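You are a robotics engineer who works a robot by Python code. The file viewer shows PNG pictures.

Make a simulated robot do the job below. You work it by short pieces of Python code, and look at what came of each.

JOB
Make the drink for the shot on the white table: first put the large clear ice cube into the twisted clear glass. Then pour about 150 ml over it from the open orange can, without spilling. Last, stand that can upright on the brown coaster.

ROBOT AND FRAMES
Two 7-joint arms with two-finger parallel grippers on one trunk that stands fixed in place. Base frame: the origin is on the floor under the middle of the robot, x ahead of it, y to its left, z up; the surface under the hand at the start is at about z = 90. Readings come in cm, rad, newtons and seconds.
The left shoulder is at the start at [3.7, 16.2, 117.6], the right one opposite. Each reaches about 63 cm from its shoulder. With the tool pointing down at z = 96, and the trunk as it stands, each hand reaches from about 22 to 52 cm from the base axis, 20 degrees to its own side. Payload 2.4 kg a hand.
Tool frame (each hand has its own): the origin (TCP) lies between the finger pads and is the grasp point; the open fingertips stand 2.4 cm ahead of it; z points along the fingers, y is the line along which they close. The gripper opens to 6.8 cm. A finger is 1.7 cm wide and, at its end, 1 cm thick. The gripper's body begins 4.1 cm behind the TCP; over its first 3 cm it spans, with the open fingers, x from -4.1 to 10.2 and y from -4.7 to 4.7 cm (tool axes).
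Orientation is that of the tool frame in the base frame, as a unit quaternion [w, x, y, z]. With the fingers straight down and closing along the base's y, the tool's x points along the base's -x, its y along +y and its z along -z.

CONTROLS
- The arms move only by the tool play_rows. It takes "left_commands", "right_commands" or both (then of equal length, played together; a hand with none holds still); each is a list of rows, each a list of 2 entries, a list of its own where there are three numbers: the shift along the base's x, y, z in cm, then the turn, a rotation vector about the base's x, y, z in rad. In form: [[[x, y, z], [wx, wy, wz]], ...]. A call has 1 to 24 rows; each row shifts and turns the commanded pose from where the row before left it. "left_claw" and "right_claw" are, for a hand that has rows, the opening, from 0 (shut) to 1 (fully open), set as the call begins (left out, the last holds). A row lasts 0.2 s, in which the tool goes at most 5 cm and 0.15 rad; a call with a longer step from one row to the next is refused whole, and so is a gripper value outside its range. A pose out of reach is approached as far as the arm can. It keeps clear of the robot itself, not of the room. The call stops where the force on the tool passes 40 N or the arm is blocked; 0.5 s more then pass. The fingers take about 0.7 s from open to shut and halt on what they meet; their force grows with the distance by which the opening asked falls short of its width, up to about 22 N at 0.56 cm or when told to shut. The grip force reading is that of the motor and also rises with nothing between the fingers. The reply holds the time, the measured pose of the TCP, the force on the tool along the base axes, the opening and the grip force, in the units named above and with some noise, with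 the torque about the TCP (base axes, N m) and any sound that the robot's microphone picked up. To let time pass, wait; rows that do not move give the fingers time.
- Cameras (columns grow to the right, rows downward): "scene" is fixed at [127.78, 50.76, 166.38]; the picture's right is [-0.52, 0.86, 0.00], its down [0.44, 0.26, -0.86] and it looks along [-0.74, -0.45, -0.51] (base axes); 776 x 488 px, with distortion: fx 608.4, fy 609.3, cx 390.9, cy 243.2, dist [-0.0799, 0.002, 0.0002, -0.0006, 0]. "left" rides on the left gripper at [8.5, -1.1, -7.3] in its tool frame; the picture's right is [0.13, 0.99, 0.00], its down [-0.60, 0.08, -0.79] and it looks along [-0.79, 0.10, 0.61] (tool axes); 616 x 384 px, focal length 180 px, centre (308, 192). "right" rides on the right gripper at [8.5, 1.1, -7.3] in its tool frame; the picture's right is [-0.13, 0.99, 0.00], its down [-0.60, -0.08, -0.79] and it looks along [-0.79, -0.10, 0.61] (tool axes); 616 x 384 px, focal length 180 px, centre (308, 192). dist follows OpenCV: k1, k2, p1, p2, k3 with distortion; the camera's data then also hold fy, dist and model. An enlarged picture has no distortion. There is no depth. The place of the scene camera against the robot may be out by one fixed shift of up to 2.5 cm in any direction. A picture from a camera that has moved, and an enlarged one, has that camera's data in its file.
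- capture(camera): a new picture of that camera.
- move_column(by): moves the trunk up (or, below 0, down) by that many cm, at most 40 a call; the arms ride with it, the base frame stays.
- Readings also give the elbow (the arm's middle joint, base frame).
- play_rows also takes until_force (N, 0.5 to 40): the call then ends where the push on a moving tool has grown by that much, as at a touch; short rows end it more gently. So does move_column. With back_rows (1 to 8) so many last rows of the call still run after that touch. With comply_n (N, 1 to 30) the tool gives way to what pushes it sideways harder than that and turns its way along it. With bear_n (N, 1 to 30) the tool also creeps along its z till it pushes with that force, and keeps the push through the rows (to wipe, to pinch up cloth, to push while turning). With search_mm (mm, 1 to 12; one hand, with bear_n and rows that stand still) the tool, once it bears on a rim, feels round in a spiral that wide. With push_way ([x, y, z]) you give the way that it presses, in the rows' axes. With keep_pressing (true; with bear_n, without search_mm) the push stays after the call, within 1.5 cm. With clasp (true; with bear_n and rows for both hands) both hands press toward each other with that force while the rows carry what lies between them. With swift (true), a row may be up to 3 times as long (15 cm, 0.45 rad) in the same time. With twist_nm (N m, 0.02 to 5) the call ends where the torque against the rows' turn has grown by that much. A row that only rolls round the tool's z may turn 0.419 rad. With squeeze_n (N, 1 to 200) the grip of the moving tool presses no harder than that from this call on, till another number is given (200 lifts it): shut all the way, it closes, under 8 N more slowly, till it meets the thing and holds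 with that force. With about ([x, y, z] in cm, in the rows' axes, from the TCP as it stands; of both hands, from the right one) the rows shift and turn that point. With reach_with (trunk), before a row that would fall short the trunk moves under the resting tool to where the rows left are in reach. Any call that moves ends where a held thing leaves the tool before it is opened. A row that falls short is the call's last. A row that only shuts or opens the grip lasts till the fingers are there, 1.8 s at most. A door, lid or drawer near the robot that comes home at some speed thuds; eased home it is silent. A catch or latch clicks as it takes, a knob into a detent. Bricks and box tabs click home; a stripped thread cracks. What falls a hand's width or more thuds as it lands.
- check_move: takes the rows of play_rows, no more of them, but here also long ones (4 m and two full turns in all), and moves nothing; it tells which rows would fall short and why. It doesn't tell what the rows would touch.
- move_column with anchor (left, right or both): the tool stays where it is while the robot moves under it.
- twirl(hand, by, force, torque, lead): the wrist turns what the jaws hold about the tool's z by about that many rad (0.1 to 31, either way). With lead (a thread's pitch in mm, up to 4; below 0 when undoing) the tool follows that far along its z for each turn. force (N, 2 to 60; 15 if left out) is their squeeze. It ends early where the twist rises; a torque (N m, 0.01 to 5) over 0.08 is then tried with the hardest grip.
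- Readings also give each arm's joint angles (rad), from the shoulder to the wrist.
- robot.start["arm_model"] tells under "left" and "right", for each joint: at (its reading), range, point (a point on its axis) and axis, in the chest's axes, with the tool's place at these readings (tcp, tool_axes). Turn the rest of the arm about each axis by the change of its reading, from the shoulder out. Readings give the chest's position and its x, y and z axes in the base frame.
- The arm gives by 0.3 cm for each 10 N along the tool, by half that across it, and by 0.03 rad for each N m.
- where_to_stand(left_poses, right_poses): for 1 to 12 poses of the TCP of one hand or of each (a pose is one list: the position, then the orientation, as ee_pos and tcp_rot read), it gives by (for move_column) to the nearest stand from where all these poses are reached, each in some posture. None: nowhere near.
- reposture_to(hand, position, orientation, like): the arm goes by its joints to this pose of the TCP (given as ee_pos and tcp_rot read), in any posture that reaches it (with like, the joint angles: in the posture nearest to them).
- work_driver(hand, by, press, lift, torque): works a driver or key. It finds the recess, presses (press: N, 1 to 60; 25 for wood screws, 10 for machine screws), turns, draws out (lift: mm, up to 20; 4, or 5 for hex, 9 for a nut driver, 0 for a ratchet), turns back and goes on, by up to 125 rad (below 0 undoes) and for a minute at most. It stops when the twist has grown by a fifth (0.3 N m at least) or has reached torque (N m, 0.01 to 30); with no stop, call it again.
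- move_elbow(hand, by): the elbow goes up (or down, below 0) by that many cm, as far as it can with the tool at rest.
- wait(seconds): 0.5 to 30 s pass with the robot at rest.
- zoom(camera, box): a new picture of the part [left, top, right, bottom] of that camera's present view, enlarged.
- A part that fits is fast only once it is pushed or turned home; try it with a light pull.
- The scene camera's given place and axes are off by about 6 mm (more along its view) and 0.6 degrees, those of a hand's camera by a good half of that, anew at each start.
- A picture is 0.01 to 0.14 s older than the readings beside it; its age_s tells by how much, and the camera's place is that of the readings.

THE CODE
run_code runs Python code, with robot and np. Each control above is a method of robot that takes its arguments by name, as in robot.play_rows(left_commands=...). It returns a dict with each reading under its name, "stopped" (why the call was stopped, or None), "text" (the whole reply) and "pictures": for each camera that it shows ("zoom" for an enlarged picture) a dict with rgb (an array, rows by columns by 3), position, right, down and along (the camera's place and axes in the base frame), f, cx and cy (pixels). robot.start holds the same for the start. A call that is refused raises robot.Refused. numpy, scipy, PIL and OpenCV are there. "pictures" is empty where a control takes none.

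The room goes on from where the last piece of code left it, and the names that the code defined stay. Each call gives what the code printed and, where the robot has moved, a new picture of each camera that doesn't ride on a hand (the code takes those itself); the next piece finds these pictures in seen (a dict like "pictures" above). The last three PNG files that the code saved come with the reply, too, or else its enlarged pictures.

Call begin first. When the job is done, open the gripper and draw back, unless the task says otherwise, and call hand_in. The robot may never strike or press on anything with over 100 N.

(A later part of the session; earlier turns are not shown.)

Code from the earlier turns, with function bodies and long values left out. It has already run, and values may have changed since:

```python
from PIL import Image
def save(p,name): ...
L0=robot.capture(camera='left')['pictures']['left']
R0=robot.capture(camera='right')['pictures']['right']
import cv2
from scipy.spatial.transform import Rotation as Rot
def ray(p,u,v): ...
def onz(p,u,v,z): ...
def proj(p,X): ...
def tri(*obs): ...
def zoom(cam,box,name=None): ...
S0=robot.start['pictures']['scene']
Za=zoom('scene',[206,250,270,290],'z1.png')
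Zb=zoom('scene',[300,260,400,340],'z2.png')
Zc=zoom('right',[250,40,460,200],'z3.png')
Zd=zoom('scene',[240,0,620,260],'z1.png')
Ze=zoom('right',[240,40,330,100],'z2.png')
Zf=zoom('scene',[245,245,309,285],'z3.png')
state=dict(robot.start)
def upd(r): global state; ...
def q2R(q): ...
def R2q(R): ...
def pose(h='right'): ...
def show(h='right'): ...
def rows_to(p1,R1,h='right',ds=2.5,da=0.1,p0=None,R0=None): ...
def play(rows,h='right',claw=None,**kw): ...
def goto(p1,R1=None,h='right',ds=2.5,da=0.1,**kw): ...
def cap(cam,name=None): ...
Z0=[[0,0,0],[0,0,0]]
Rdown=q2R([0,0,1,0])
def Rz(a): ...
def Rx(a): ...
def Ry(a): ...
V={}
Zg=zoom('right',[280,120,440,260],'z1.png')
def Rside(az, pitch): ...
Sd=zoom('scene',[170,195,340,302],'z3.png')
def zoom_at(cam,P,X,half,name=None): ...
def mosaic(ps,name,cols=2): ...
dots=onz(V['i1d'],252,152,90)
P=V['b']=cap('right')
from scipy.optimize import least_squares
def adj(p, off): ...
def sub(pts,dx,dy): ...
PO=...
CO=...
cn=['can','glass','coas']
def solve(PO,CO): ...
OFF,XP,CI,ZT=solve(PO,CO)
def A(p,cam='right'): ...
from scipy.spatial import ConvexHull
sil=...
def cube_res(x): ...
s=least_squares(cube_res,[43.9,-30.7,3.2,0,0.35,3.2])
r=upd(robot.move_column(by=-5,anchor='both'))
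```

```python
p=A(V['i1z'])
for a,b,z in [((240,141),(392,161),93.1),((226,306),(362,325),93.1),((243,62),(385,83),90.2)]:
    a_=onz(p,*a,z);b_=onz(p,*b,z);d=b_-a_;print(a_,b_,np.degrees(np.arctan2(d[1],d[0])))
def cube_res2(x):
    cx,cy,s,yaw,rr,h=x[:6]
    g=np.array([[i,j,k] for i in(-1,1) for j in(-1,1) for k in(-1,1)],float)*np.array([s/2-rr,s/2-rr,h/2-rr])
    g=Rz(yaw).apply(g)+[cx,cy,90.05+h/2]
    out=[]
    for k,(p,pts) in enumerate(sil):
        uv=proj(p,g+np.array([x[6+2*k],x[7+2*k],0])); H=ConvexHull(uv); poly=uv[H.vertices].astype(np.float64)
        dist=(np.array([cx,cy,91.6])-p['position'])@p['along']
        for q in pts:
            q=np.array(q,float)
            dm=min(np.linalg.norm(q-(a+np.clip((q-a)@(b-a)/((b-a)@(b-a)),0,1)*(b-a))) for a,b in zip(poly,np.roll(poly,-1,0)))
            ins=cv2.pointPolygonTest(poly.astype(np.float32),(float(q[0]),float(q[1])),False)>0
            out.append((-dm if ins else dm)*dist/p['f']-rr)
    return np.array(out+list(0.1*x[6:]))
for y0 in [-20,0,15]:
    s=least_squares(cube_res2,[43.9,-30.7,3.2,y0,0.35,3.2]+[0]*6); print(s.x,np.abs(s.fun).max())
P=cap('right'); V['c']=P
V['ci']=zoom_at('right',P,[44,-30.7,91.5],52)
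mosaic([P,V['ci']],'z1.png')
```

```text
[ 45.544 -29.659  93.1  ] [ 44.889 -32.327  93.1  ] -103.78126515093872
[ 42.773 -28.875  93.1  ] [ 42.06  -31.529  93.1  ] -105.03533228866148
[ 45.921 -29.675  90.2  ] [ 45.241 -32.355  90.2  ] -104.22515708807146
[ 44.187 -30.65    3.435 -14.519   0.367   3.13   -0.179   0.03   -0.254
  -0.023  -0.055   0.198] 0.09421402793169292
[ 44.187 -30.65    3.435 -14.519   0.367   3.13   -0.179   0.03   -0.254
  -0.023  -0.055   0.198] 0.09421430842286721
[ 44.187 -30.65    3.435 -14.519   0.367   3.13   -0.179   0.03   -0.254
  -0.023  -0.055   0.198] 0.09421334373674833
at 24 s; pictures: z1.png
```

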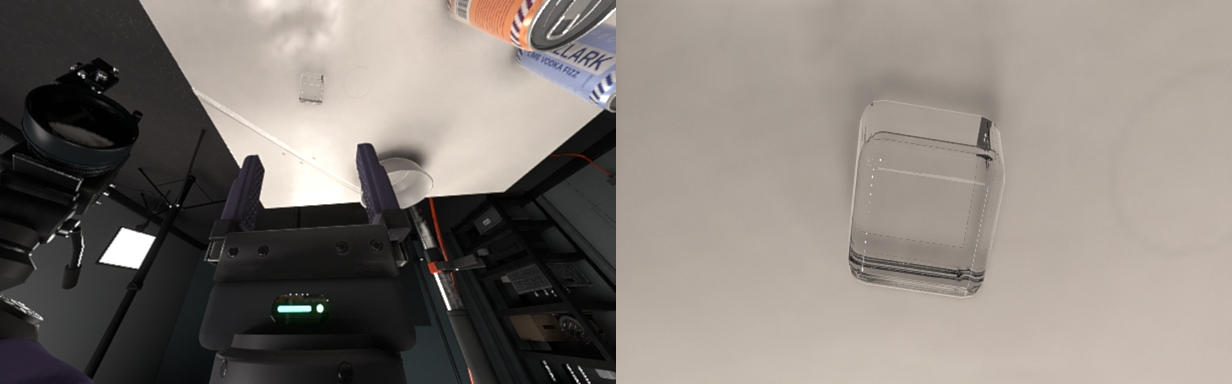

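```python
print('lens',tri((A(Zd,'scene'),270,368),(A(V['c']),82,119),(A(Zg),252,118),(A(V[120]),231,148)))
print('ff',tri((A(Zd,'scene'),303,420),(A(V['c']),97,74),(A(Zg),214,82)))
print('lens dia', 78/Zd['f']*140)
for z in [110,120,130]:
    print('pole', onz(A(Zd,'scene'),270,205,z))
print('beam',tri((A(S0,'scene'),728,184),(A(V[180]),58,250),(A(V['i1']),65,287)))
def chk(P,R,h='right'):
    p0,R0_=pose(h)
    r=robot.check_move(**{h+'_commands':[[(np.array(P)-p0).tolist(),(R*R0_.inv()).as_rotvec().tolist()]]})
    print('   ',r['text']); return r
for P,R in [([44,14,103],Rside(-60,20)),([42,14,103],Rside(-50,20)),([42,14,103],Rside(-50,20)*Rz(90)),([42,14,103],Rside(-50,20)*Rz(-90)),([42,14,100],Rside(-50,20)*Rz(179))]:
    r=chk(P,R,'left')
print(r.keys())
```

```text
lens (array([  8.078, -29.682,  94.02 ]), [0.21, 0.52, 0.6, 0.42])
ff (array([  6.74 , -25.926,  85.268]), [0.73, 0.3, 0.44])
lens dia 9.804273657748249
pole [-12.485 -42.731 110.   ]
pole [ 13.615 -25.443 120.   ]
pole [ 39.715  -8.156 130.   ]
beam (array([  2.384,  52.334, 111.211]), [2.77, 5.79, 7.4])
    every row is in reach
    every row is in reach
    every row is in reach
    left hand would fall short: row 1 (row 1: joint 7 at its end (1 is at the shoulder); short by 11.6 cm and 1.257 rad; another posture of the arm reaches the last pose; with reach_with the robot looks for a place from which the rows are in reach)
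    left hand would fall short: row 1 (row 1: joint 7 at its end (1 is at the shoulder); short by 3.6 cm and 0.192 rad; another posture of the arm reaches the last pose; with reach_with the robot looks for a place from which the rows are in reach)
dict_keys(['stopped', 'text', 'left hand would fall short', 'pictures'])
at 24 s; pictures: scene
```

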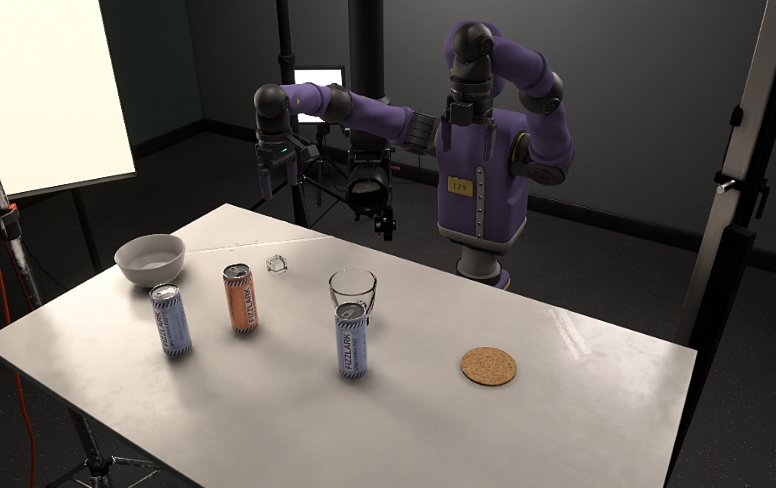

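```python
AM=robot.start['arm_model']
def chest(): return np.array(state['chest position']),np.array(state['chest axes']).T
def fk(q,h='right',ch=None):
    m=AM[h]; cp,cR=ch if ch else chest()
    R=np.eye(3); t=np.zeros(3); pts=[];axs=[]
    for i in range(7):
        a=np.array(m['axis'][i]); a=a/np.linalg.norm(a); p=np.array(m['point'][i])
        pts.append(cp+cR@(R@p+t)); axs.append(cR@R@a)
        Ri=Rot.from_rotvec(a*(q[i]-m['at'][i])).as_matrix()
        t=t+R@(p-Ri@p); R=R@Ri
    P=cp+cR@(R@np.array(m['tcp'])+t); Rt=cR@R@np.array(m['tool_axes']).T
    return P,Rot.from_matrix(Rt),np.array(pts),np.array(axs)
for h in ['right','left']:
    P,R,pts,axs=fk(state[h+'_joint angles'],h); print(P,pose(h)[0],(R*pose(h)[1].inv()).as_rotvec(),pts[3],state[h+'_elbow'])
def ik(P,R,q0,h='right',ch=None,w=0.02,elbow=None):
    rg=np.array(AM[h]['range']); q0=np.clip(np.array(q0,float),rg[:,0]+0.021,rg[:,1]-0.021)
    def f(q):
        p,r,pts,_=fk(q,h,ch)
        o=[p-P,(r*R.inv()).as_rotvec()*20,w*(q-q0)]
        if elbow is not None: o.append([0.1*(pts[3][2]-elbow)])
        return np.concatenate(o)
    s=least_squares(f,q0,bounds=(rg[:,0]+0.02,rg[:,1]-0.02))
    return s.x,np.linalg.norm(s.fun[:6]),fk(s.x,h,ch)[2]
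for P,R in [([44,12,103],Rside(-60,40)*Rz(179)),([42,12,103],Rside(-50,45)*Rz(179)),([40,10,103],Rside(-35,45)*Rz(179)),([42,14,99],Rside(-50,35)*Rz(90))]:
    r=chk(P,R,'left')
    q,e,pts=ik(np.array(P),R,state['left_joint angles'],'left'); print(q,e,pts[3],pts[5], 'cam',np.array(P)+R.apply([8.5,-1.1,-7.3]))
```

```text
[ 43.272 -27.275 113.168] [ 43.98 -27.22 112.95] [-0.003 -0.007 -0.002] [ 22.105 -28.57  123.116] [21.99, -28.43, 123.43]
[ 36.764  10.594 126.64 ] [ 37.43  10.5  126.47] [-0.    -0.002 -0.001] [ 18.777  16.913 131.754] [18.74, 17.3, 131.86]
    left hand would fall short: row 1 (row 1: joint 7 at its end (1 is at the shoulder); short by 6.2 cm and 0.349 rad; another posture of the arm reaches the last pose; with reach_with the robot looks for a place from which the rows are in reach)
[ 2.252  0.932 -2.323  1.985 -1.571  0.312 -2.982] 4.572718470541804 [ 18.352  34.148 119.896] [ 33.592  19.69  112.603] cam [ 37.398  20.939 101.197]
    left hand would fall short: row 1 (row 1: joint 7 at its end (1 is at the shoulder); short by 2.4 cm and 0.122 rad; another posture of the arm reaches the last pose; with reach_with the robot looks for a place from which the rows are in reach)
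[ 1.953  1.057 -1.844  1.99  -1.571  0.715 -2.982] 1.3517425900116748 [ 17.804  35.67  115.93 ] [ 33.398  19.873 114.614] cam [ 33.872  19.745 102.166]
    every row is in reach
[ 2.234  0.965 -2.156  2.166 -1.905  0.663 -2.334] 0.00014020897523600026 [ 17.983  34.494 119.737] [ 30.387  16.727 114.74 ] cam [ 30.144  15.377 102.166]
    every row is in reach
[ 2.274  1.003 -2.546  1.934 -0.559  0.157 -2.492] 0.00013609272886073325 [ 17.013  35.462 118.931] [ 33.266  24.417 108.523] cam [ 32.05   12.634 104.088]
at 24 s; pictures: scene
```

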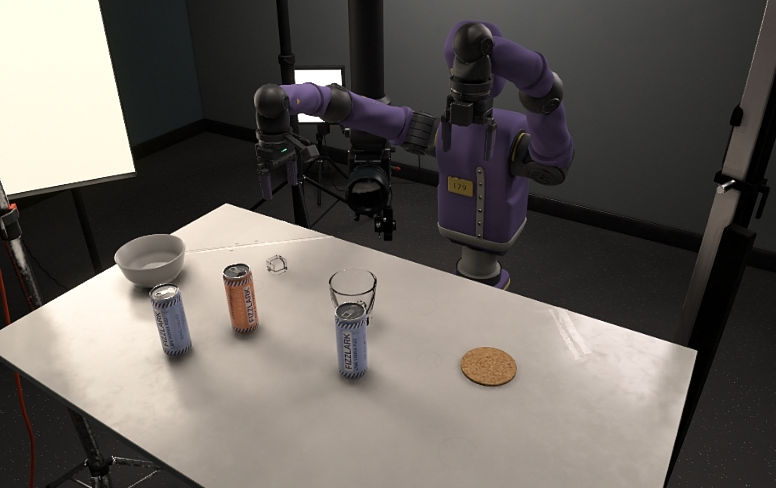

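```python
RL=Rside(-30,48)*Rz(179)
chk([46,14,103],RL,'left')
r=goto([44,16,114],RL,h='left'); show('left')
r=goto([46,14,102],RL,h='left'); show('left')
P=V['L1']=cap('left','z1.png')
V['L1g']=zoom_at('left',P,[49.85,-5.85,95],75,'z2.png')
print(P['position'])
```

```text
every row is in reach
t 27.0 stop None p [ 43.87  16.25 113.82] x [-0.655  0.356 -0.666] z [ 0.578 -0.332 -0.745] F [0.0, 0.5, -0.8] T [0.0, 0.0, -0.01] gap 6.8 grip 0.0
   q [2.477, 0.963, -2.07, 1.782, -1.274, 0.958, -2.875] elbow [15.51, 34.43, 122.89] chest [2.84, 0.01, 112.59]
t 28.5 stop None p [ 46.03  13.96 102.14] x [-0.652  0.352 -0.671] z [ 0.579 -0.34  -0.741] F [-0.7, 0.9, -0.6] T [0.0, 0.03, 0.02] gap 6.8 grip 0.1
   q [2.187, 0.908, -2.178, 1.862, -1.658, 0.627, -2.616] elbow [19.07, 33.99, 119.44] chest [2.88, -0.01, 112.59]
[ 35.69  18.63 101.74]
at 28 s; pictures: scene, z1.png, z2.png
```

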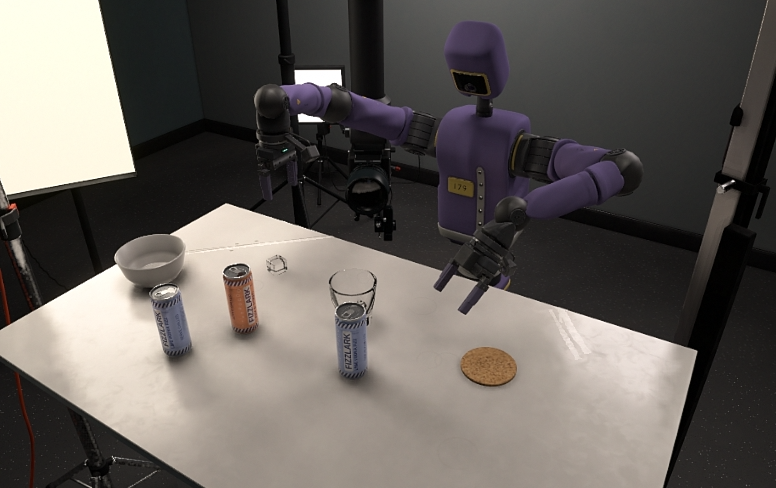

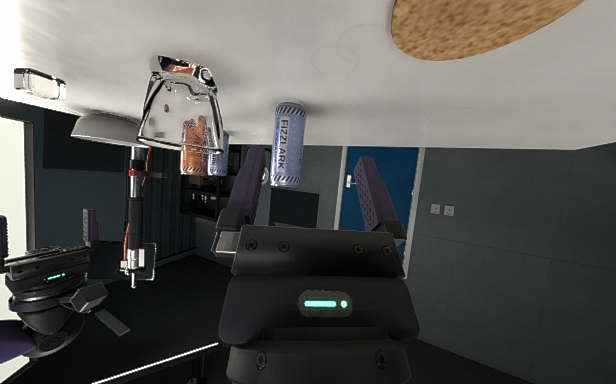

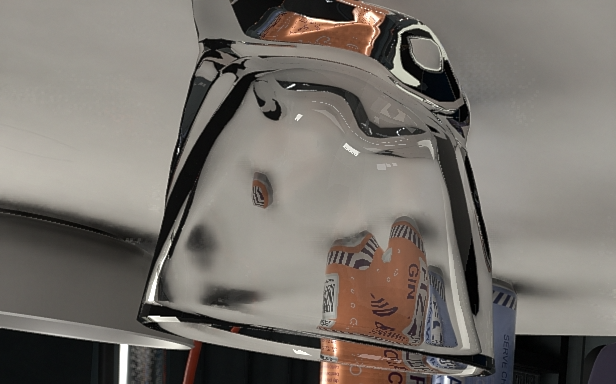

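```python
def upright(p,X,halfw,W=700,H=520,cam=None):
    if cam: p=A(p,cam)
    o=np.array(p['position']); al=np.array(X,float)-o; d=np.linalg.norm(al); al/=d
    rt=np.cross(al,[0,0,1]); rt/=np.linalg.norm(rt); dn=np.cross(al,rt)
    f=W/2/(halfw/d)
    u,v=np.meshgrid(np.arange(W),np.arange(H))
    D=al+((u-W/2)/f)[...,None]*rt+((v-H/2)/f)[...,None]*dn
    uv=proj(p,o+D).astype(np.float32)
    im=cv2.remap(np.asarray(p['rgb']).astype(np.uint8),uv[...,0],uv[...,1],cv2.INTER_CUBIC)
    return dict(rgb=im,position=o,right=rt,down=dn,along=al,f=f,cx=W/2,cy=H/2)
def look(cam,X,halfw,P=None,name=None,W=700,H=520):
    if P is None: P=cap(cam)
    X=np.array(X,float)
    t=upright(P,X,halfw,W,H,cam)
    cs=np.array([t['position']+ray(t,u,v)[1]*30 for u,v in[(0,0),(W,0),(0,H),(W,H)]])
    uv=proj(P,cs); Hh,Ww=P['rgb'].shape[:2]
    l,tp=np.maximum(uv.min(0),0); r,b=np.minimum(uv.max(0),[Ww,Hh])
    w=max(r-l,(b-tp)*Ww/Hh); w=min(w,Ww); h=w*Hh/Ww
    l=np.clip((l+r)/2-w/2,0,Ww-w); tp=np.clip((tp+b)/2-h/2,0,Hh-h)
    z=zoom(cam,[l,tp,l+w,tp+h])
    t=upright(z,X,halfw,W,H,cam)
    if name: save(t,name)
    return t
def draw(p,pts,col=(255,0,0),closed=False):
    im=np.ascontiguousarray(p['rgb']).copy()
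    for P_ in pts:
        uv=proj(p,np.array(P_,float))
        cv2.polylines(im,[np.round(uv*16).astype(np.int32)],closed,col,1,cv2.LINE_AA,4)
    return im
def circ(c,r,n=48):
    a=np.linspace(0,2*np.pi,n); return np.array(c)+r*np.stack([np.cos(a),np.sin(a),0*a],1)
G=np.array([49.85,-5.85,99.06])
t=look('left',[49.85,-5.85,95],8,V['L1'])
ticks=[[G*[1,1,0]+[0,0,z]-t['right']*0.3,G*[1,1,0]+[0,0,z]+t['right']*0.3] for z in range(90,100)]
Image.fromarray(draw(t,[circ(G,4.55)]+ticks)).save('z1.png')
t2=look('scene',pose()[0]+[0,3,7],20,S0,'z2.png')
t3=look('left',pose()[0]+[0,3,7],18,V['L1'],'z3.png')
```

```text
at 28 s; pictures: z1.png, z2.png, z3.png
```

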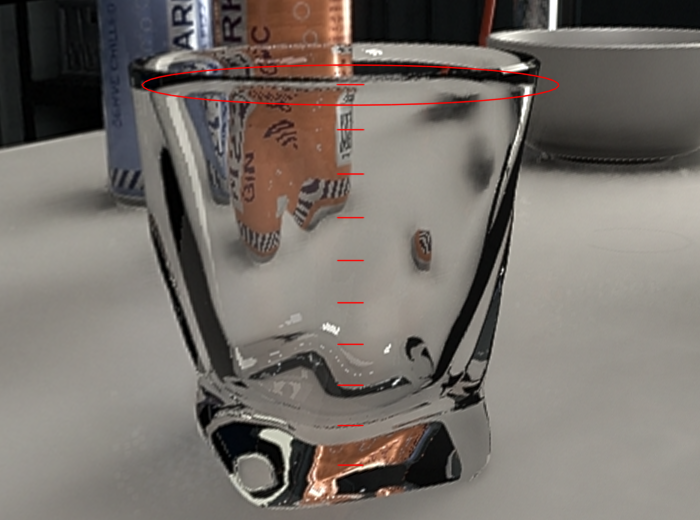

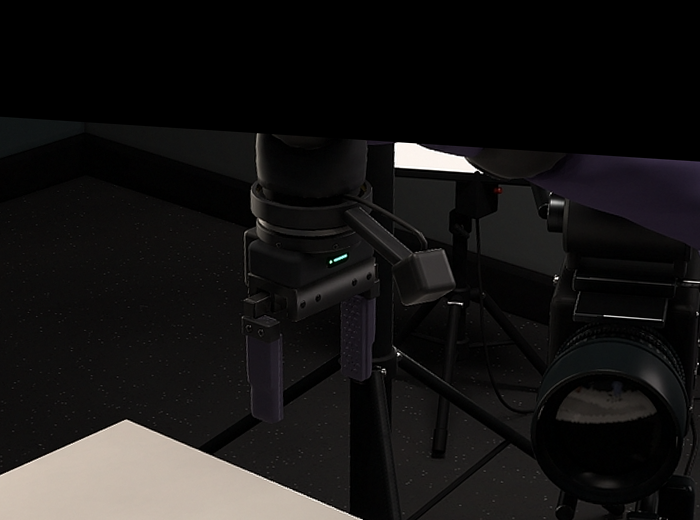

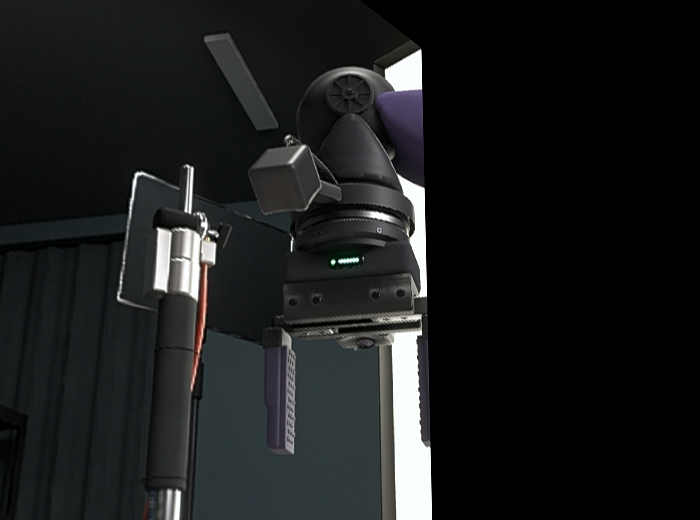

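```python
Rg=Rz(-170)*Rdown
chk([40,-7.5,108],Rg)
r=goto([42,-20,113],Rz(-170)*Rdown); show()
r=goto([37,-8,108],Rg); show()
P=V['g1']=cap('right','z1.png'); print(P['position'])
V['g1z']=zoom_at('right',P,[49.85,-5.85,95],130,'z2.png')
```

```text
every row is in reach
t 32.3 stop None p [ 41.98 -19.98 113.14] x [ 0.985  0.175 -0.002] z [-0.002 -0.004 -1.   ] F [0.1, -0.6, 0.0] T [0.03, 0.0, -0.02] gap 6.8 grip 0.0
   q [2.374, 0.599, -2.091, 1.183, -1.021, 1.719, 0.3] elbow [20.91, -27.65, 125.13] chest [2.86, 0.03, 112.54]
t 34.0 stop None p [ 36.94  -7.89 107.85] x [0.985 0.173 0.004] z [ 0.004  0.002 -1.   ] F [-0.1, 0.0, -0.5] T [-0.04, -0.02, -0.02] gap 6.8 grip 0.1
   q [2.372, 0.475, -2.054, 1.646, -0.963, 1.431, 0.801] elbow [21.78, -25.13, 126.15] chest [2.82, 0.12, 112.55]
[ 45.31  -7.5  115.38]
at 34 s; pictures: scene, z1.png, z2.png
```

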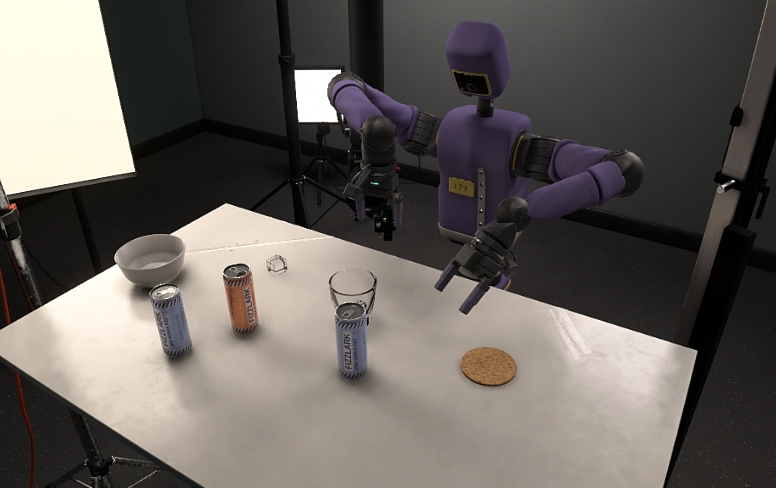

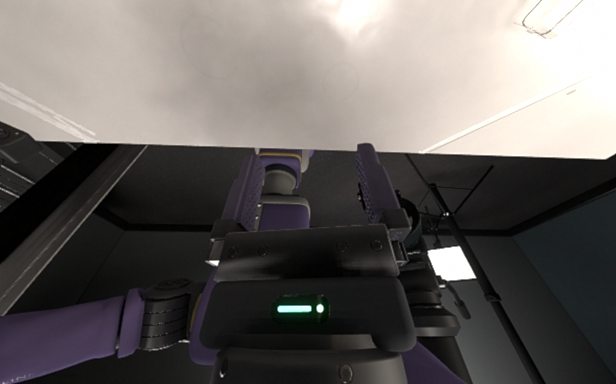

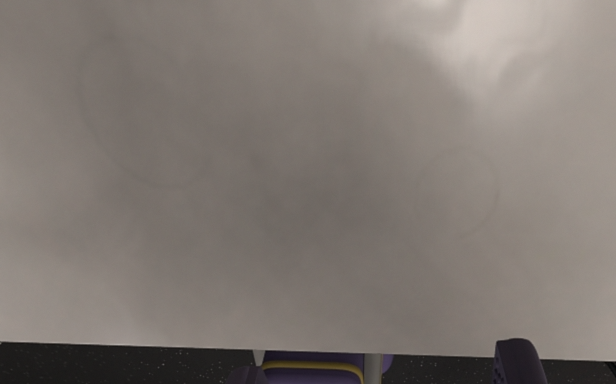

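```python
Rg=Rside(10,62)
Pg=np.array([49.85,-5.85,117])-Rg.apply([8.5,1.1,-7.3]); print(Pg)
r=goto(Pg,Rg); show()
P=V['g1']=cap('right','z1.png'); print(P['position'])
V['g1z']=zoom_at('right',P,[49.85,-5.85,95],125)
def topdown(p,c,half,W=640,cam=None):
    if cam: p=A(p,cam)
    u,v=np.meshgrid(np.arange(W),np.arange(W)); s=2*half/W
    X=np.stack([c[0]-(v-W/2)*s,c[1]-(u-W/2)*s,np.full(u.shape,c[2])],-1)
    uv=proj(p,X).astype(np.float32)
    return cv2.remap(np.asarray(p['rgb']).astype(np.uint8),uv[...,0],uv[...,1],cv2.INTER_CUBIC)
im=topdown(V['g1z'],[49.85,-5.85,99.3],6,cam='right')
cv2.circle(im,(320,320),int(4.55/12*640),(255,0,0),1)
Image.fromarray(im).save('z2.png')
```

```text
[ 45.643  -5.475 106.564]
t 35.5 stop None p [ 45.74  -5.52 106.65] x [0.87  0.155 0.467] z [ 0.461  0.078 -0.884] F [-0.4, 0.8, 0.1] T [0.01, -0.05, 0.02] gap 6.8 grip 0.1
   q [2.311, 0.41, -2.114, 1.616, -1.388, 1.021, 0.956] elbow [23.34, -23.77, 125.38] chest [2.86, 0.13, 112.54]
[ 49.97  -5.83 117.13]
at 35 s; pictures: scene, z1.png, z2.png
```

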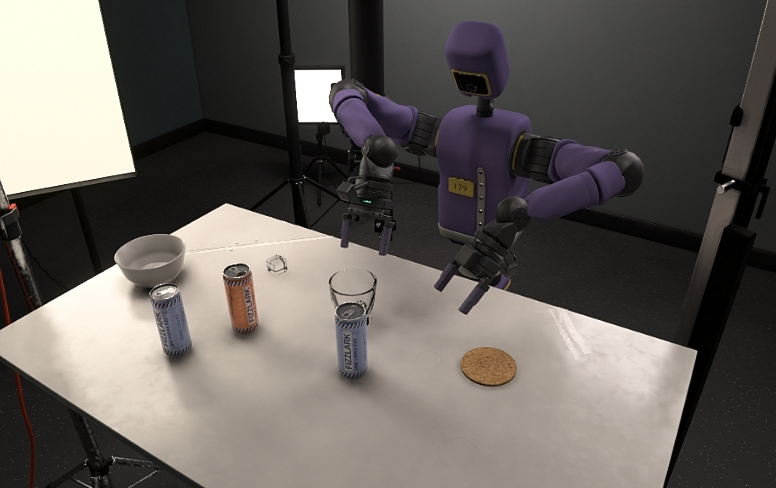

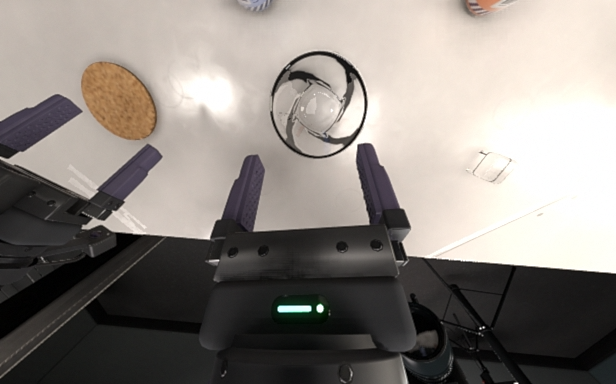

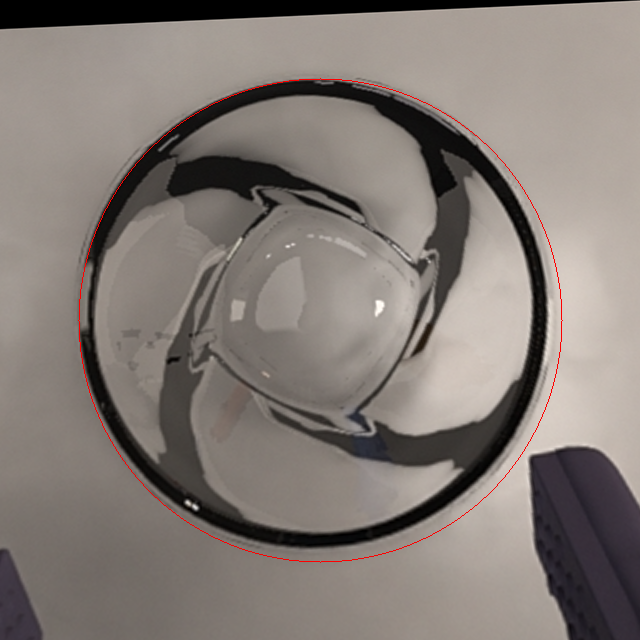

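```python
G=np.array([49.95,-5.8,99.3])
Ri=Rz(-194.5)*Rdown
r=goto([44,-22,109],Ri); 
r=goto([43.97,-30.65,106],Ri); show()
r=goto([43.97,-30.65,99],Ri,ds=1.5,claw=0.8); show()
P=V['i2']=cap('right')
def cube_lines(c,s,yaw,R=None):
    g=np.array([[i,j,k] for i in(-1,1) for j in(-1,1) for k in(-1,1)],float)*s/2
    g=(R if R is not None else Rz(yaw)).apply(g)+c
    return [[g[a],g[b]] for a in range(8) for b in range(a) if bin(a^b).count('1')==1]
z=zoom_at('right',P,[43.97,-30.65,94],110)
Image.fromarray(draw(A(z),cube_lines([43.97,-30.65,91.7],3.25,-14.5))).save('z1.png')
t=look('scene',[43.97,-30.65,95],9,S0,'z2.png')
```

```text
t 39.1 stop None p [ 44.1  -30.55 106.1 ] x [ 0.969 -0.248  0.   ] z [-0.    -0.002 -1.   ] F [0.2, 0.1, 0.4] T [0.02, 0.01, 0.01] gap 6.8 grip 0.0
   q [2.217, 0.747, -2.21, 0.995, -1.114, 1.592, 0.375] elbow [21.61, -30.91, 120.98] chest [2.92, -0.17, 112.65]
t 40.5 stop None p [ 43.78 -30.77  98.85] x [ 0.969 -0.248 -0.002] z [-0.002  0.    -1.   ] F [0.0, 0.1, 0.3] T [0.01, 0.01, 0.03] gap 5.42 grip 0.1
   q [2.044, 0.829, -2.154, 1.117, -1.211, 1.424, 0.438] elbow [21.43, -32.5, 117.96] chest [2.87, -0.04, 112.82]
at 41 s; pictures: scene, z1.png, z2.png
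```

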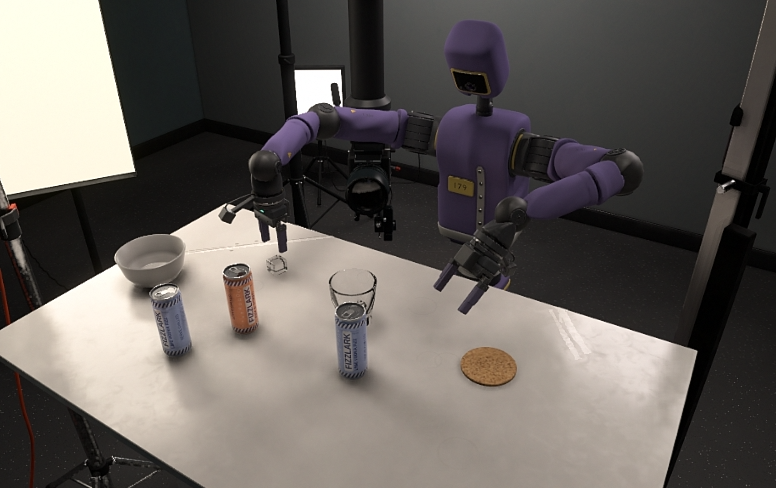

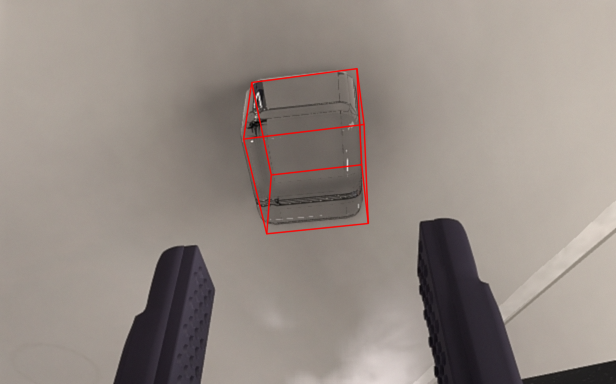

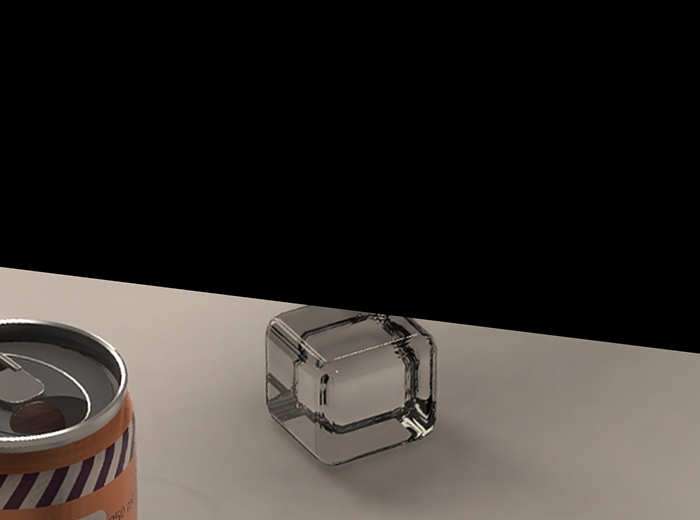

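```python
def look(cam,X,halfw,P=None,name=None,W=700,H=520):
    if P is None: P=S0 if cam=='scene' else cap(cam)
    X=np.array(X,float)
    t=upright(P,X,halfw,W,H,cam)
    cs=np.array([t['position']+ray(t,u,v)[1]*30 for u,v in[(0,0),(W,0),(0,H),(W,H)]])
    uv=proj(A(P,cam),cs); Hh,Ww=P['rgb'].shape[:2]
    l,tp=np.maximum(uv.min(0),0); r,b=np.minimum(uv.max(0),[Ww,Hh])
    w=max(r-l,(b-tp)*Ww/Hh); w=min(w,Ww); h=w*Hh/Ww
    l=np.clip((l+r)/2-w/2,0,Ww-w); tp=np.clip((tp+b)/2-h/2,0,Hh-h)
    z=zoom(cam,[l,tp,l+w,tp+h])
    t=upright(z,X,halfw,W,H,cam)
    if name: save(t,name)
    return t
r=goto([44.03,-30.62,94.1],Ri,ds=0.8,until_force=4); show()
r=play([Z0]*6,claw=0.0,squeeze_n=14); show()
t=look('scene',[43.97,-30.65,94],7,S0,'z1.png')
p,_=pose()
r=goto(p+[0,0,4],Ri,ds=0.8); show()
t=look('scene',[43.97,-30.65,95],8,S0,'z2.png')
P=cap('right','z3.png')
```

```text
t 42.8 stop None p [ 44.13 -30.43  94.18] x [ 0.969 -0.248 -0.002] z [-0.002  0.    -1.   ] F [-0.3, -0.7, -0.2] T [-0.02, 0.02, -0.02] gap 5.42 grip 0.1
   q [1.922, 0.817, -2.155, 1.105, -1.227, 1.307, 0.442] elbow [22.03, -32.09, 115.88] chest [2.87, -0.03, 112.82]
t 44.9 stop None p [ 44.12 -30.45  94.18] x [ 0.969 -0.246  0.004] z [ 0.004 -0.    -1.   ] F [0.1, -0.3, 0.2] T [0.03, 0.01, 0.0] gap 3.41 grip 13.0
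   q [1.922, 0.822, -2.154, 1.112, -1.23, 1.3, 0.443] elbow [22.0, -32.28, 116.01] chest [2.87, -0.03, 112.82]
t 46.3 stop None p [ 44.2  -30.39  98.25] x [ 0.967 -0.254  0.003] z [ 0.004  0.003 -1.   ] F [0.8, 0.0, -0.5] T [-0.01, 0.0, -0.03] gap 3.39 grip 12.9
   q [2.016, 0.826, -2.131, 1.115, -1.225, 1.41, 0.454] elbow [21.44, -32.38, 117.68] chest [2.86, -0.03, 112.82]
at 46 s; pictures: scene, z1.png, z2.png, z3.png
```

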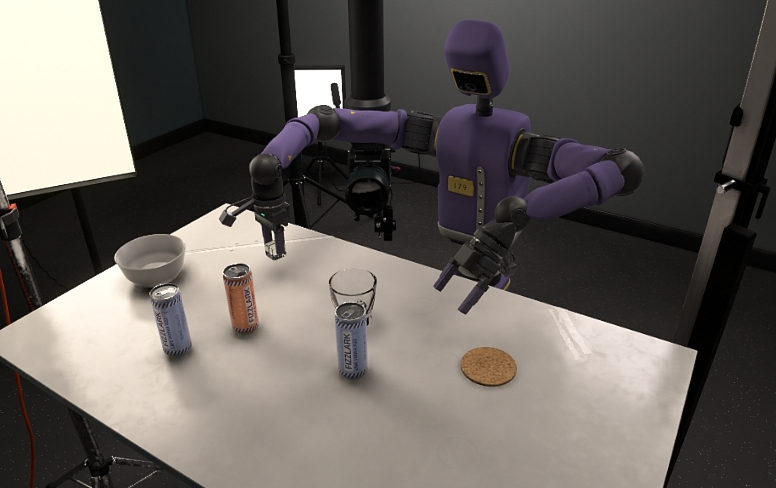

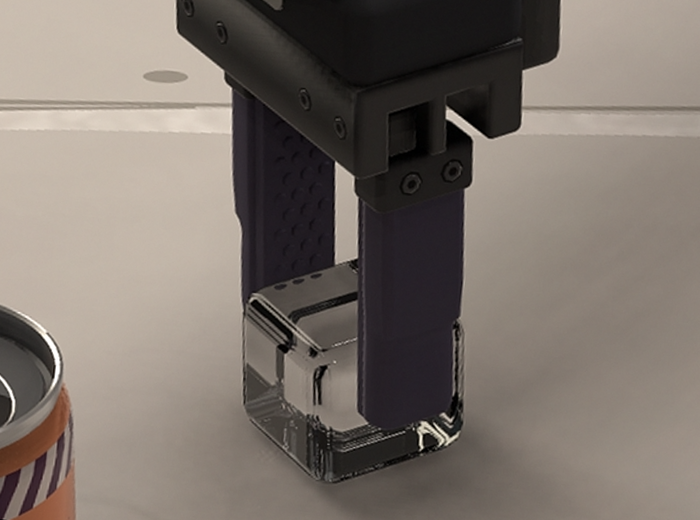

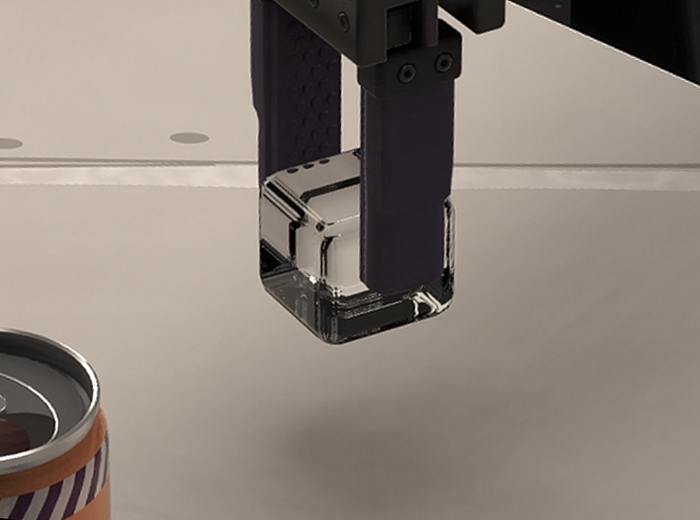

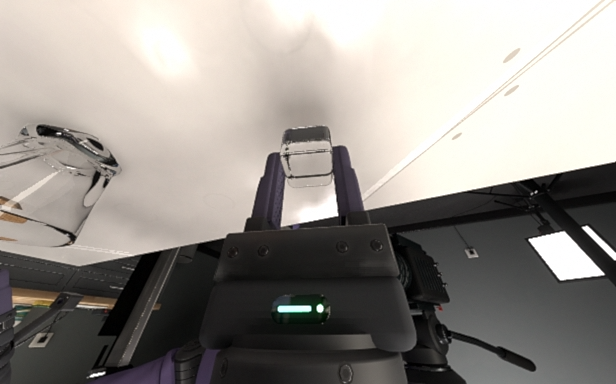

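```python
Rg=Rz(-230)*Rdown
r=goto([44,-29,107],Ri,ds=1.5)
chk([G[0],G[1],106],Rg)
r=goto([G[0],G[1],106],Rg,ds=1.8); show()
r=goto([G[0],G[1],104.5],Rg,ds=0.8); show()
t=look('scene',[G[0],G[1],99],9,S0,'z1.png')
t=look('left',[G[0],G[1],98],10,None,'z2.png')
P=cap('right','z3.png')
```

```text
right hand would fall short: row 1 (row 1: the arm is stretched; short by 3.3 cm and 0.087 rad; no clear posture reaches the last pose from here; it does with the tool turned by [0.332, -0.401, 0.0] rad about the base axes; with reach_with the robot looks for a place from which the rows are in reach)
t 51.1 stop None p [ 49.37  -8.53 106.2 ] x [ 0.705 -0.709 -0.003] z [-0.004 -0.    -1.   ] F [0.2, -0.2, -0.9] T [0.01, -0.01, 0.01] gap 3.39 grip 13.2
   q [1.946, -0.051, -2.004, 0.257, -1.07, 1.735, 1.077] elbow [27.54, -12.31, 118.25] chest [3.0, 0.07, 112.78]
t 52.1 stop None p [ 49.17  -7.97 105.82] x [ 0.693 -0.721 -0.002] z [ 0.002  0.006 -1.   ] F [0.1, 0.3, 0.0] T [-0.02, -0.03, -0.02] gap 3.39 grip 12.8
   q [1.972, 0.017, -1.993, 0.44, -1.065, 1.676, 1.19] elbow [27.39, -14.42, 119.01] chest [3.0, 0.09, 112.83]
at 52 s; pictures: scene, z1.png, z2.png, z3.png
```

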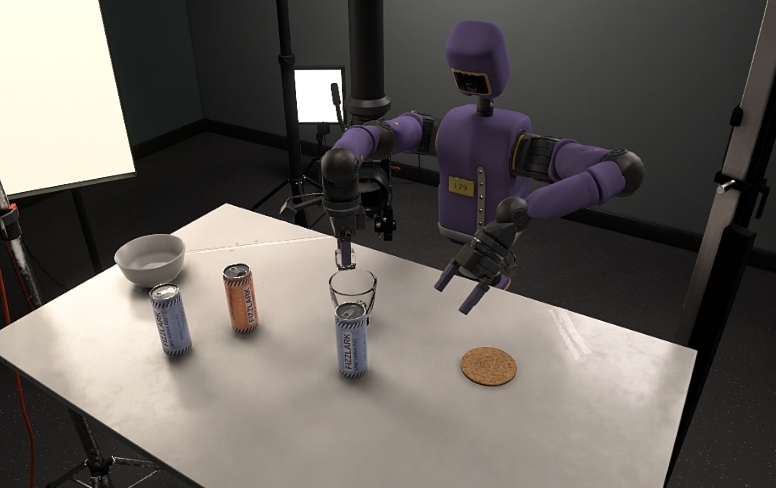

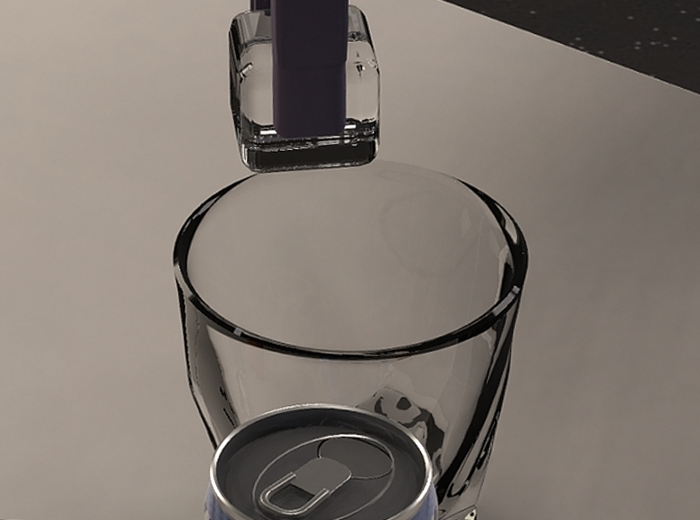

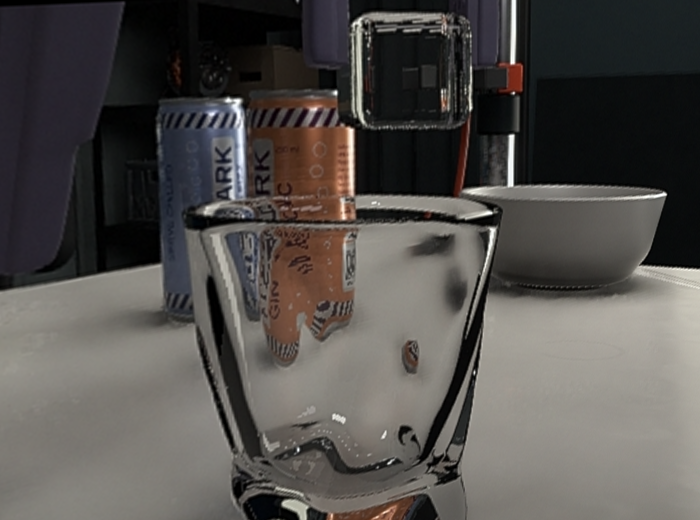

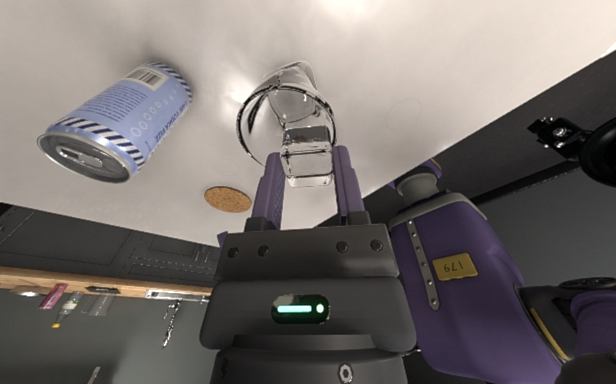

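```python
Rg=Rz(13)*Ry(-6)*Rz(-13)*Rz(-230)*Rdown
print(Rg.as_matrix()[:,2])
r=goto([47.5,-8,106],Rg,ds=1); show()
r=upd(robot.move_column(by=-4,anchor='both')); show(); show('left')
def fine(P,R,h='right',tol=0.08,n=2,**kw):
    for i in range(n):
        p,R0_=pose(h)
        if np.linalg.norm(p-P)<tol and (R*R0_.inv()).magnitude()<0.006: break
        r=goto(P,R,h,ds=0.6,da=0.04,**kw)
        if r['stopped']: break
Pt=np.array([G[0]-0.3,G[1]-0.07,104.5])
c=chk(Pt,Rg); c2=chk(Pt-[0,0,7.7],Rg)
if 'every' in c['text']:
    r=goto(Pt,Rg,ds=0.8); fine(Pt,Rg); show()
t=look('scene',[G[0],G[1],99],9,S0,'z1.png')
t=look('left',[G[0],G[1],98],10,None,'z2.png')
P=cap('right','z3.png')
```

```text
[ 0.102  0.024 -0.995]
t 53.1 stop None p [ 47.22  -8.08 105.94] x [ 0.637 -0.769  0.047] z [ 0.098  0.02  -0.995] F [1.2, -0.5, -0.1] T [0.01, 0.04, 0.0] gap 3.39 grip 12.6
   q [2.129, 0.26, -2.051, 1.033, -1.056, 1.433, 1.531] elbow [26.2, -19.89, 122.16] chest [3.01, 0.08, 112.78]
t 54.3 stop None p [ 47.28  -8.   105.9 ] x [ 0.639 -0.768  0.048] z [ 0.097  0.019 -0.995] F [0.0, 0.3, -1.1] T [-0.03, -0.02, 0.01] gap 3.39 grip 13.1
   q [2.217, 0.237, -2.018, 0.958, -1.023, 1.541, 1.497] elbow [25.92, -19.81, 119.74] chest [3.47, 0.14, 108.95]
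t 54.3 stop None p [ 46.03  14.23 102.16] x [-0.651  0.353 -0.672] z [ 0.578 -0.343 -0.741] F [0.0, -0.3, -0.3] T [-0.02, 0.02, 0.03] gap 6.8 grip 0.0
   q [2.288, 0.929, -2.115, 1.864, -1.538, 0.738, -2.686] elbow [18.96, 33.9, 116.58] chest [3.47, 0.14, 108.95]
    every row is in reach
    every row is in reach
t 55.8 stop None p [ 49.65  -5.86 104.57] x [ 0.642 -0.765  0.048] z [ 0.104  0.024 -0.994] F [-0.2, -0.1, -0.8] T [0.02, 0.03, -0.02] gap 3.39 grip 13.1
   q [2.098, 0.044, -2.012, 0.604, -1.028, 1.58, 1.368] elbow [27.13, -14.86, 117.38] chest [3.48, 0.16, 108.95]
at 56 s; pictures: scene, z1.png, z2.png, z3.png
```

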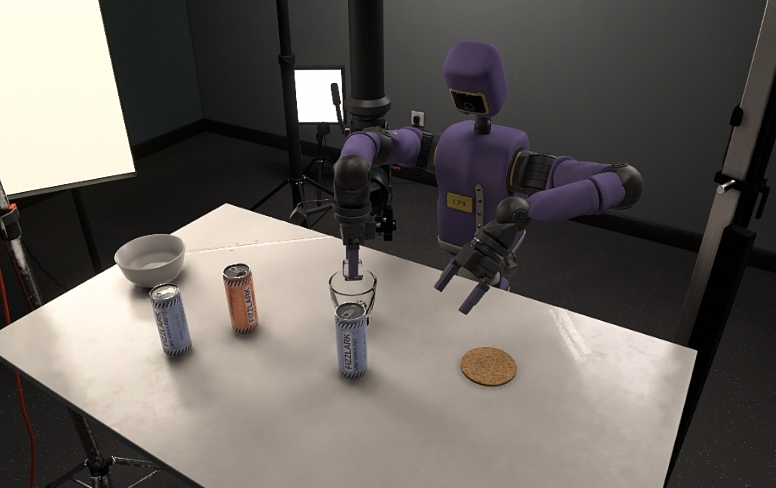

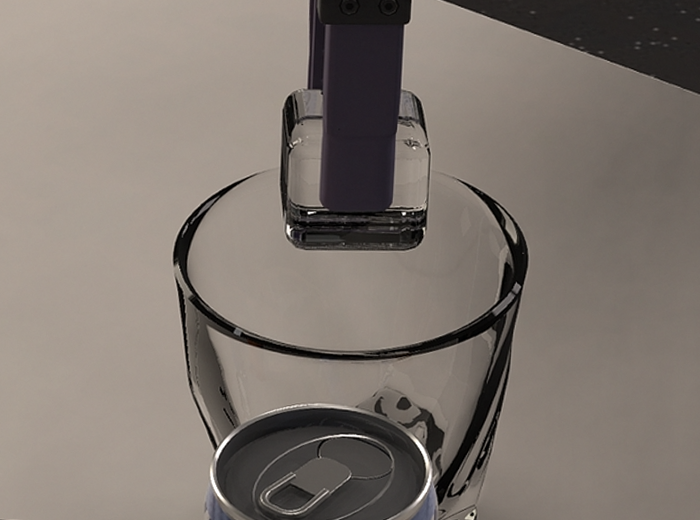

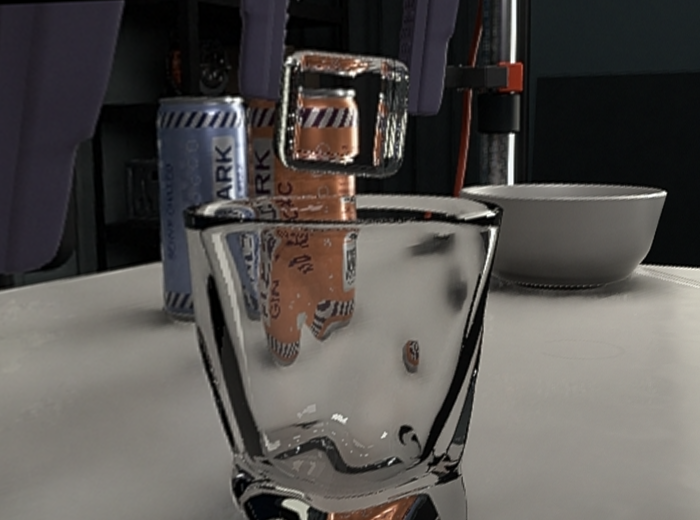

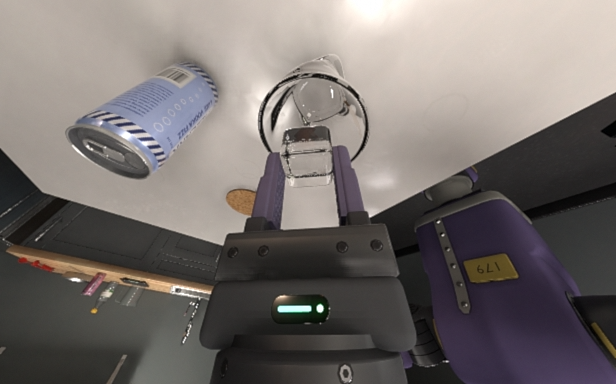

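```python
r=play([[[0,0,-0.4],[0,0,0]]]*16,until_force=2.5); show()
t=look('scene',[G[0],G[1],97],9,S0,'z1.png')
t=look('left',[G[0],G[1],96],9,None,'z2.png')
P=cap('right','z3.png')
```

```text
t 60.1 stop None p [49.58 -6.19 97.88] x [ 0.642 -0.765  0.048] z [ 0.104  0.024 -0.994] F [0.4, 0.6, -1.3] T [-0.02, -0.02, 0.02] gap 3.39 grip 12.5
   q [2.019, 0.154, -2.049, 0.874, -1.087, 1.375, 1.489] elbow [27.85, -17.62, 115.49] chest [3.48, 0.14, 108.95]
at 60 s; pictures: scene, z1.png, z2.png, z3.png
```

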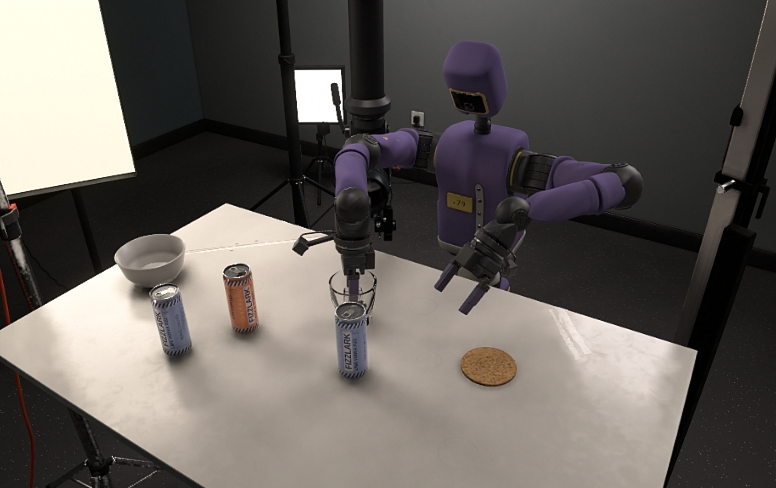

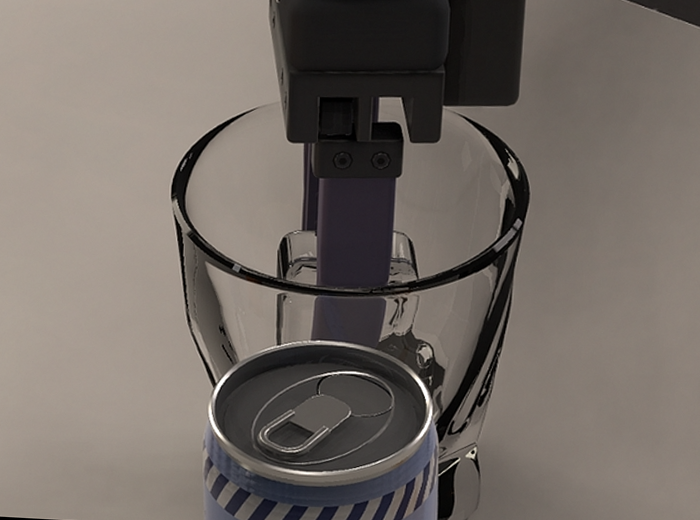

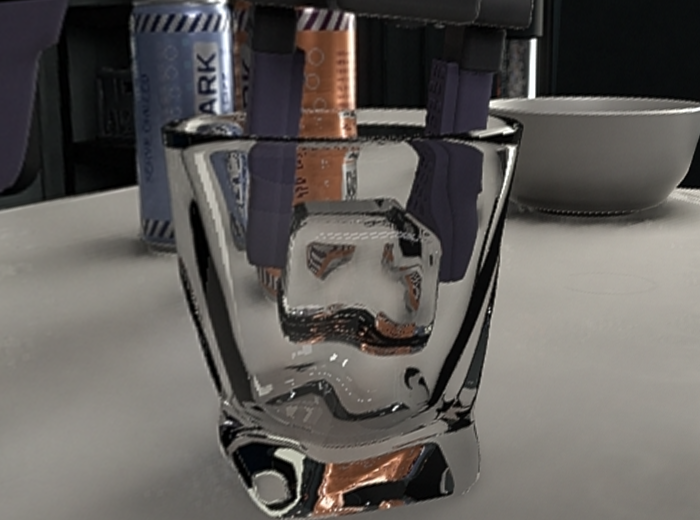

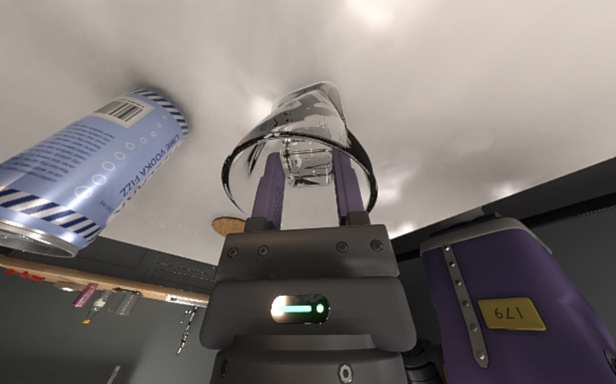

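```python
r=play([[[0.06,0.16,0],[0,0,0]]]*2); show()
r=play([[[0,0,-0.2],[0,0,0]]]*6,until_force=2.0); show()
t=look('left',[G[0],G[1],96],9,None,'z2.png')
t=look('scene',[G[0],G[1],97],9,S0,'z1.png')
```

```text
t 60.8 stop None p [49.7  -5.85 98.08] x [ 0.642 -0.765  0.048] z [ 0.104  0.024 -0.994] F [0.6, 0.4, -0.4] T [-0.01, 0.01, 0.01] gap 3.39 grip 12.3
   q [2.016, 0.14, -2.047, 0.85, -1.086, 1.384, 1.484] elbow [27.58, -17.46, 115.4] chest [3.49, 0.17, 108.95]
t 62.5 stop None p [49.77 -5.83 96.9 ] x [ 0.642 -0.765  0.048] z [ 0.104  0.024 -0.994] F [0.5, 0.0, 0.6] T [0.0, -0.01, -0.04] gap 3.39 grip 12.5
   q [1.993, 0.143, -2.054, 0.867, -1.098, 1.353, 1.494] elbow [27.9, -17.22, 114.83] chest [3.48, 0.16, 108.95]
at 62 s; pictures: scene, z2.png, z1.png
```

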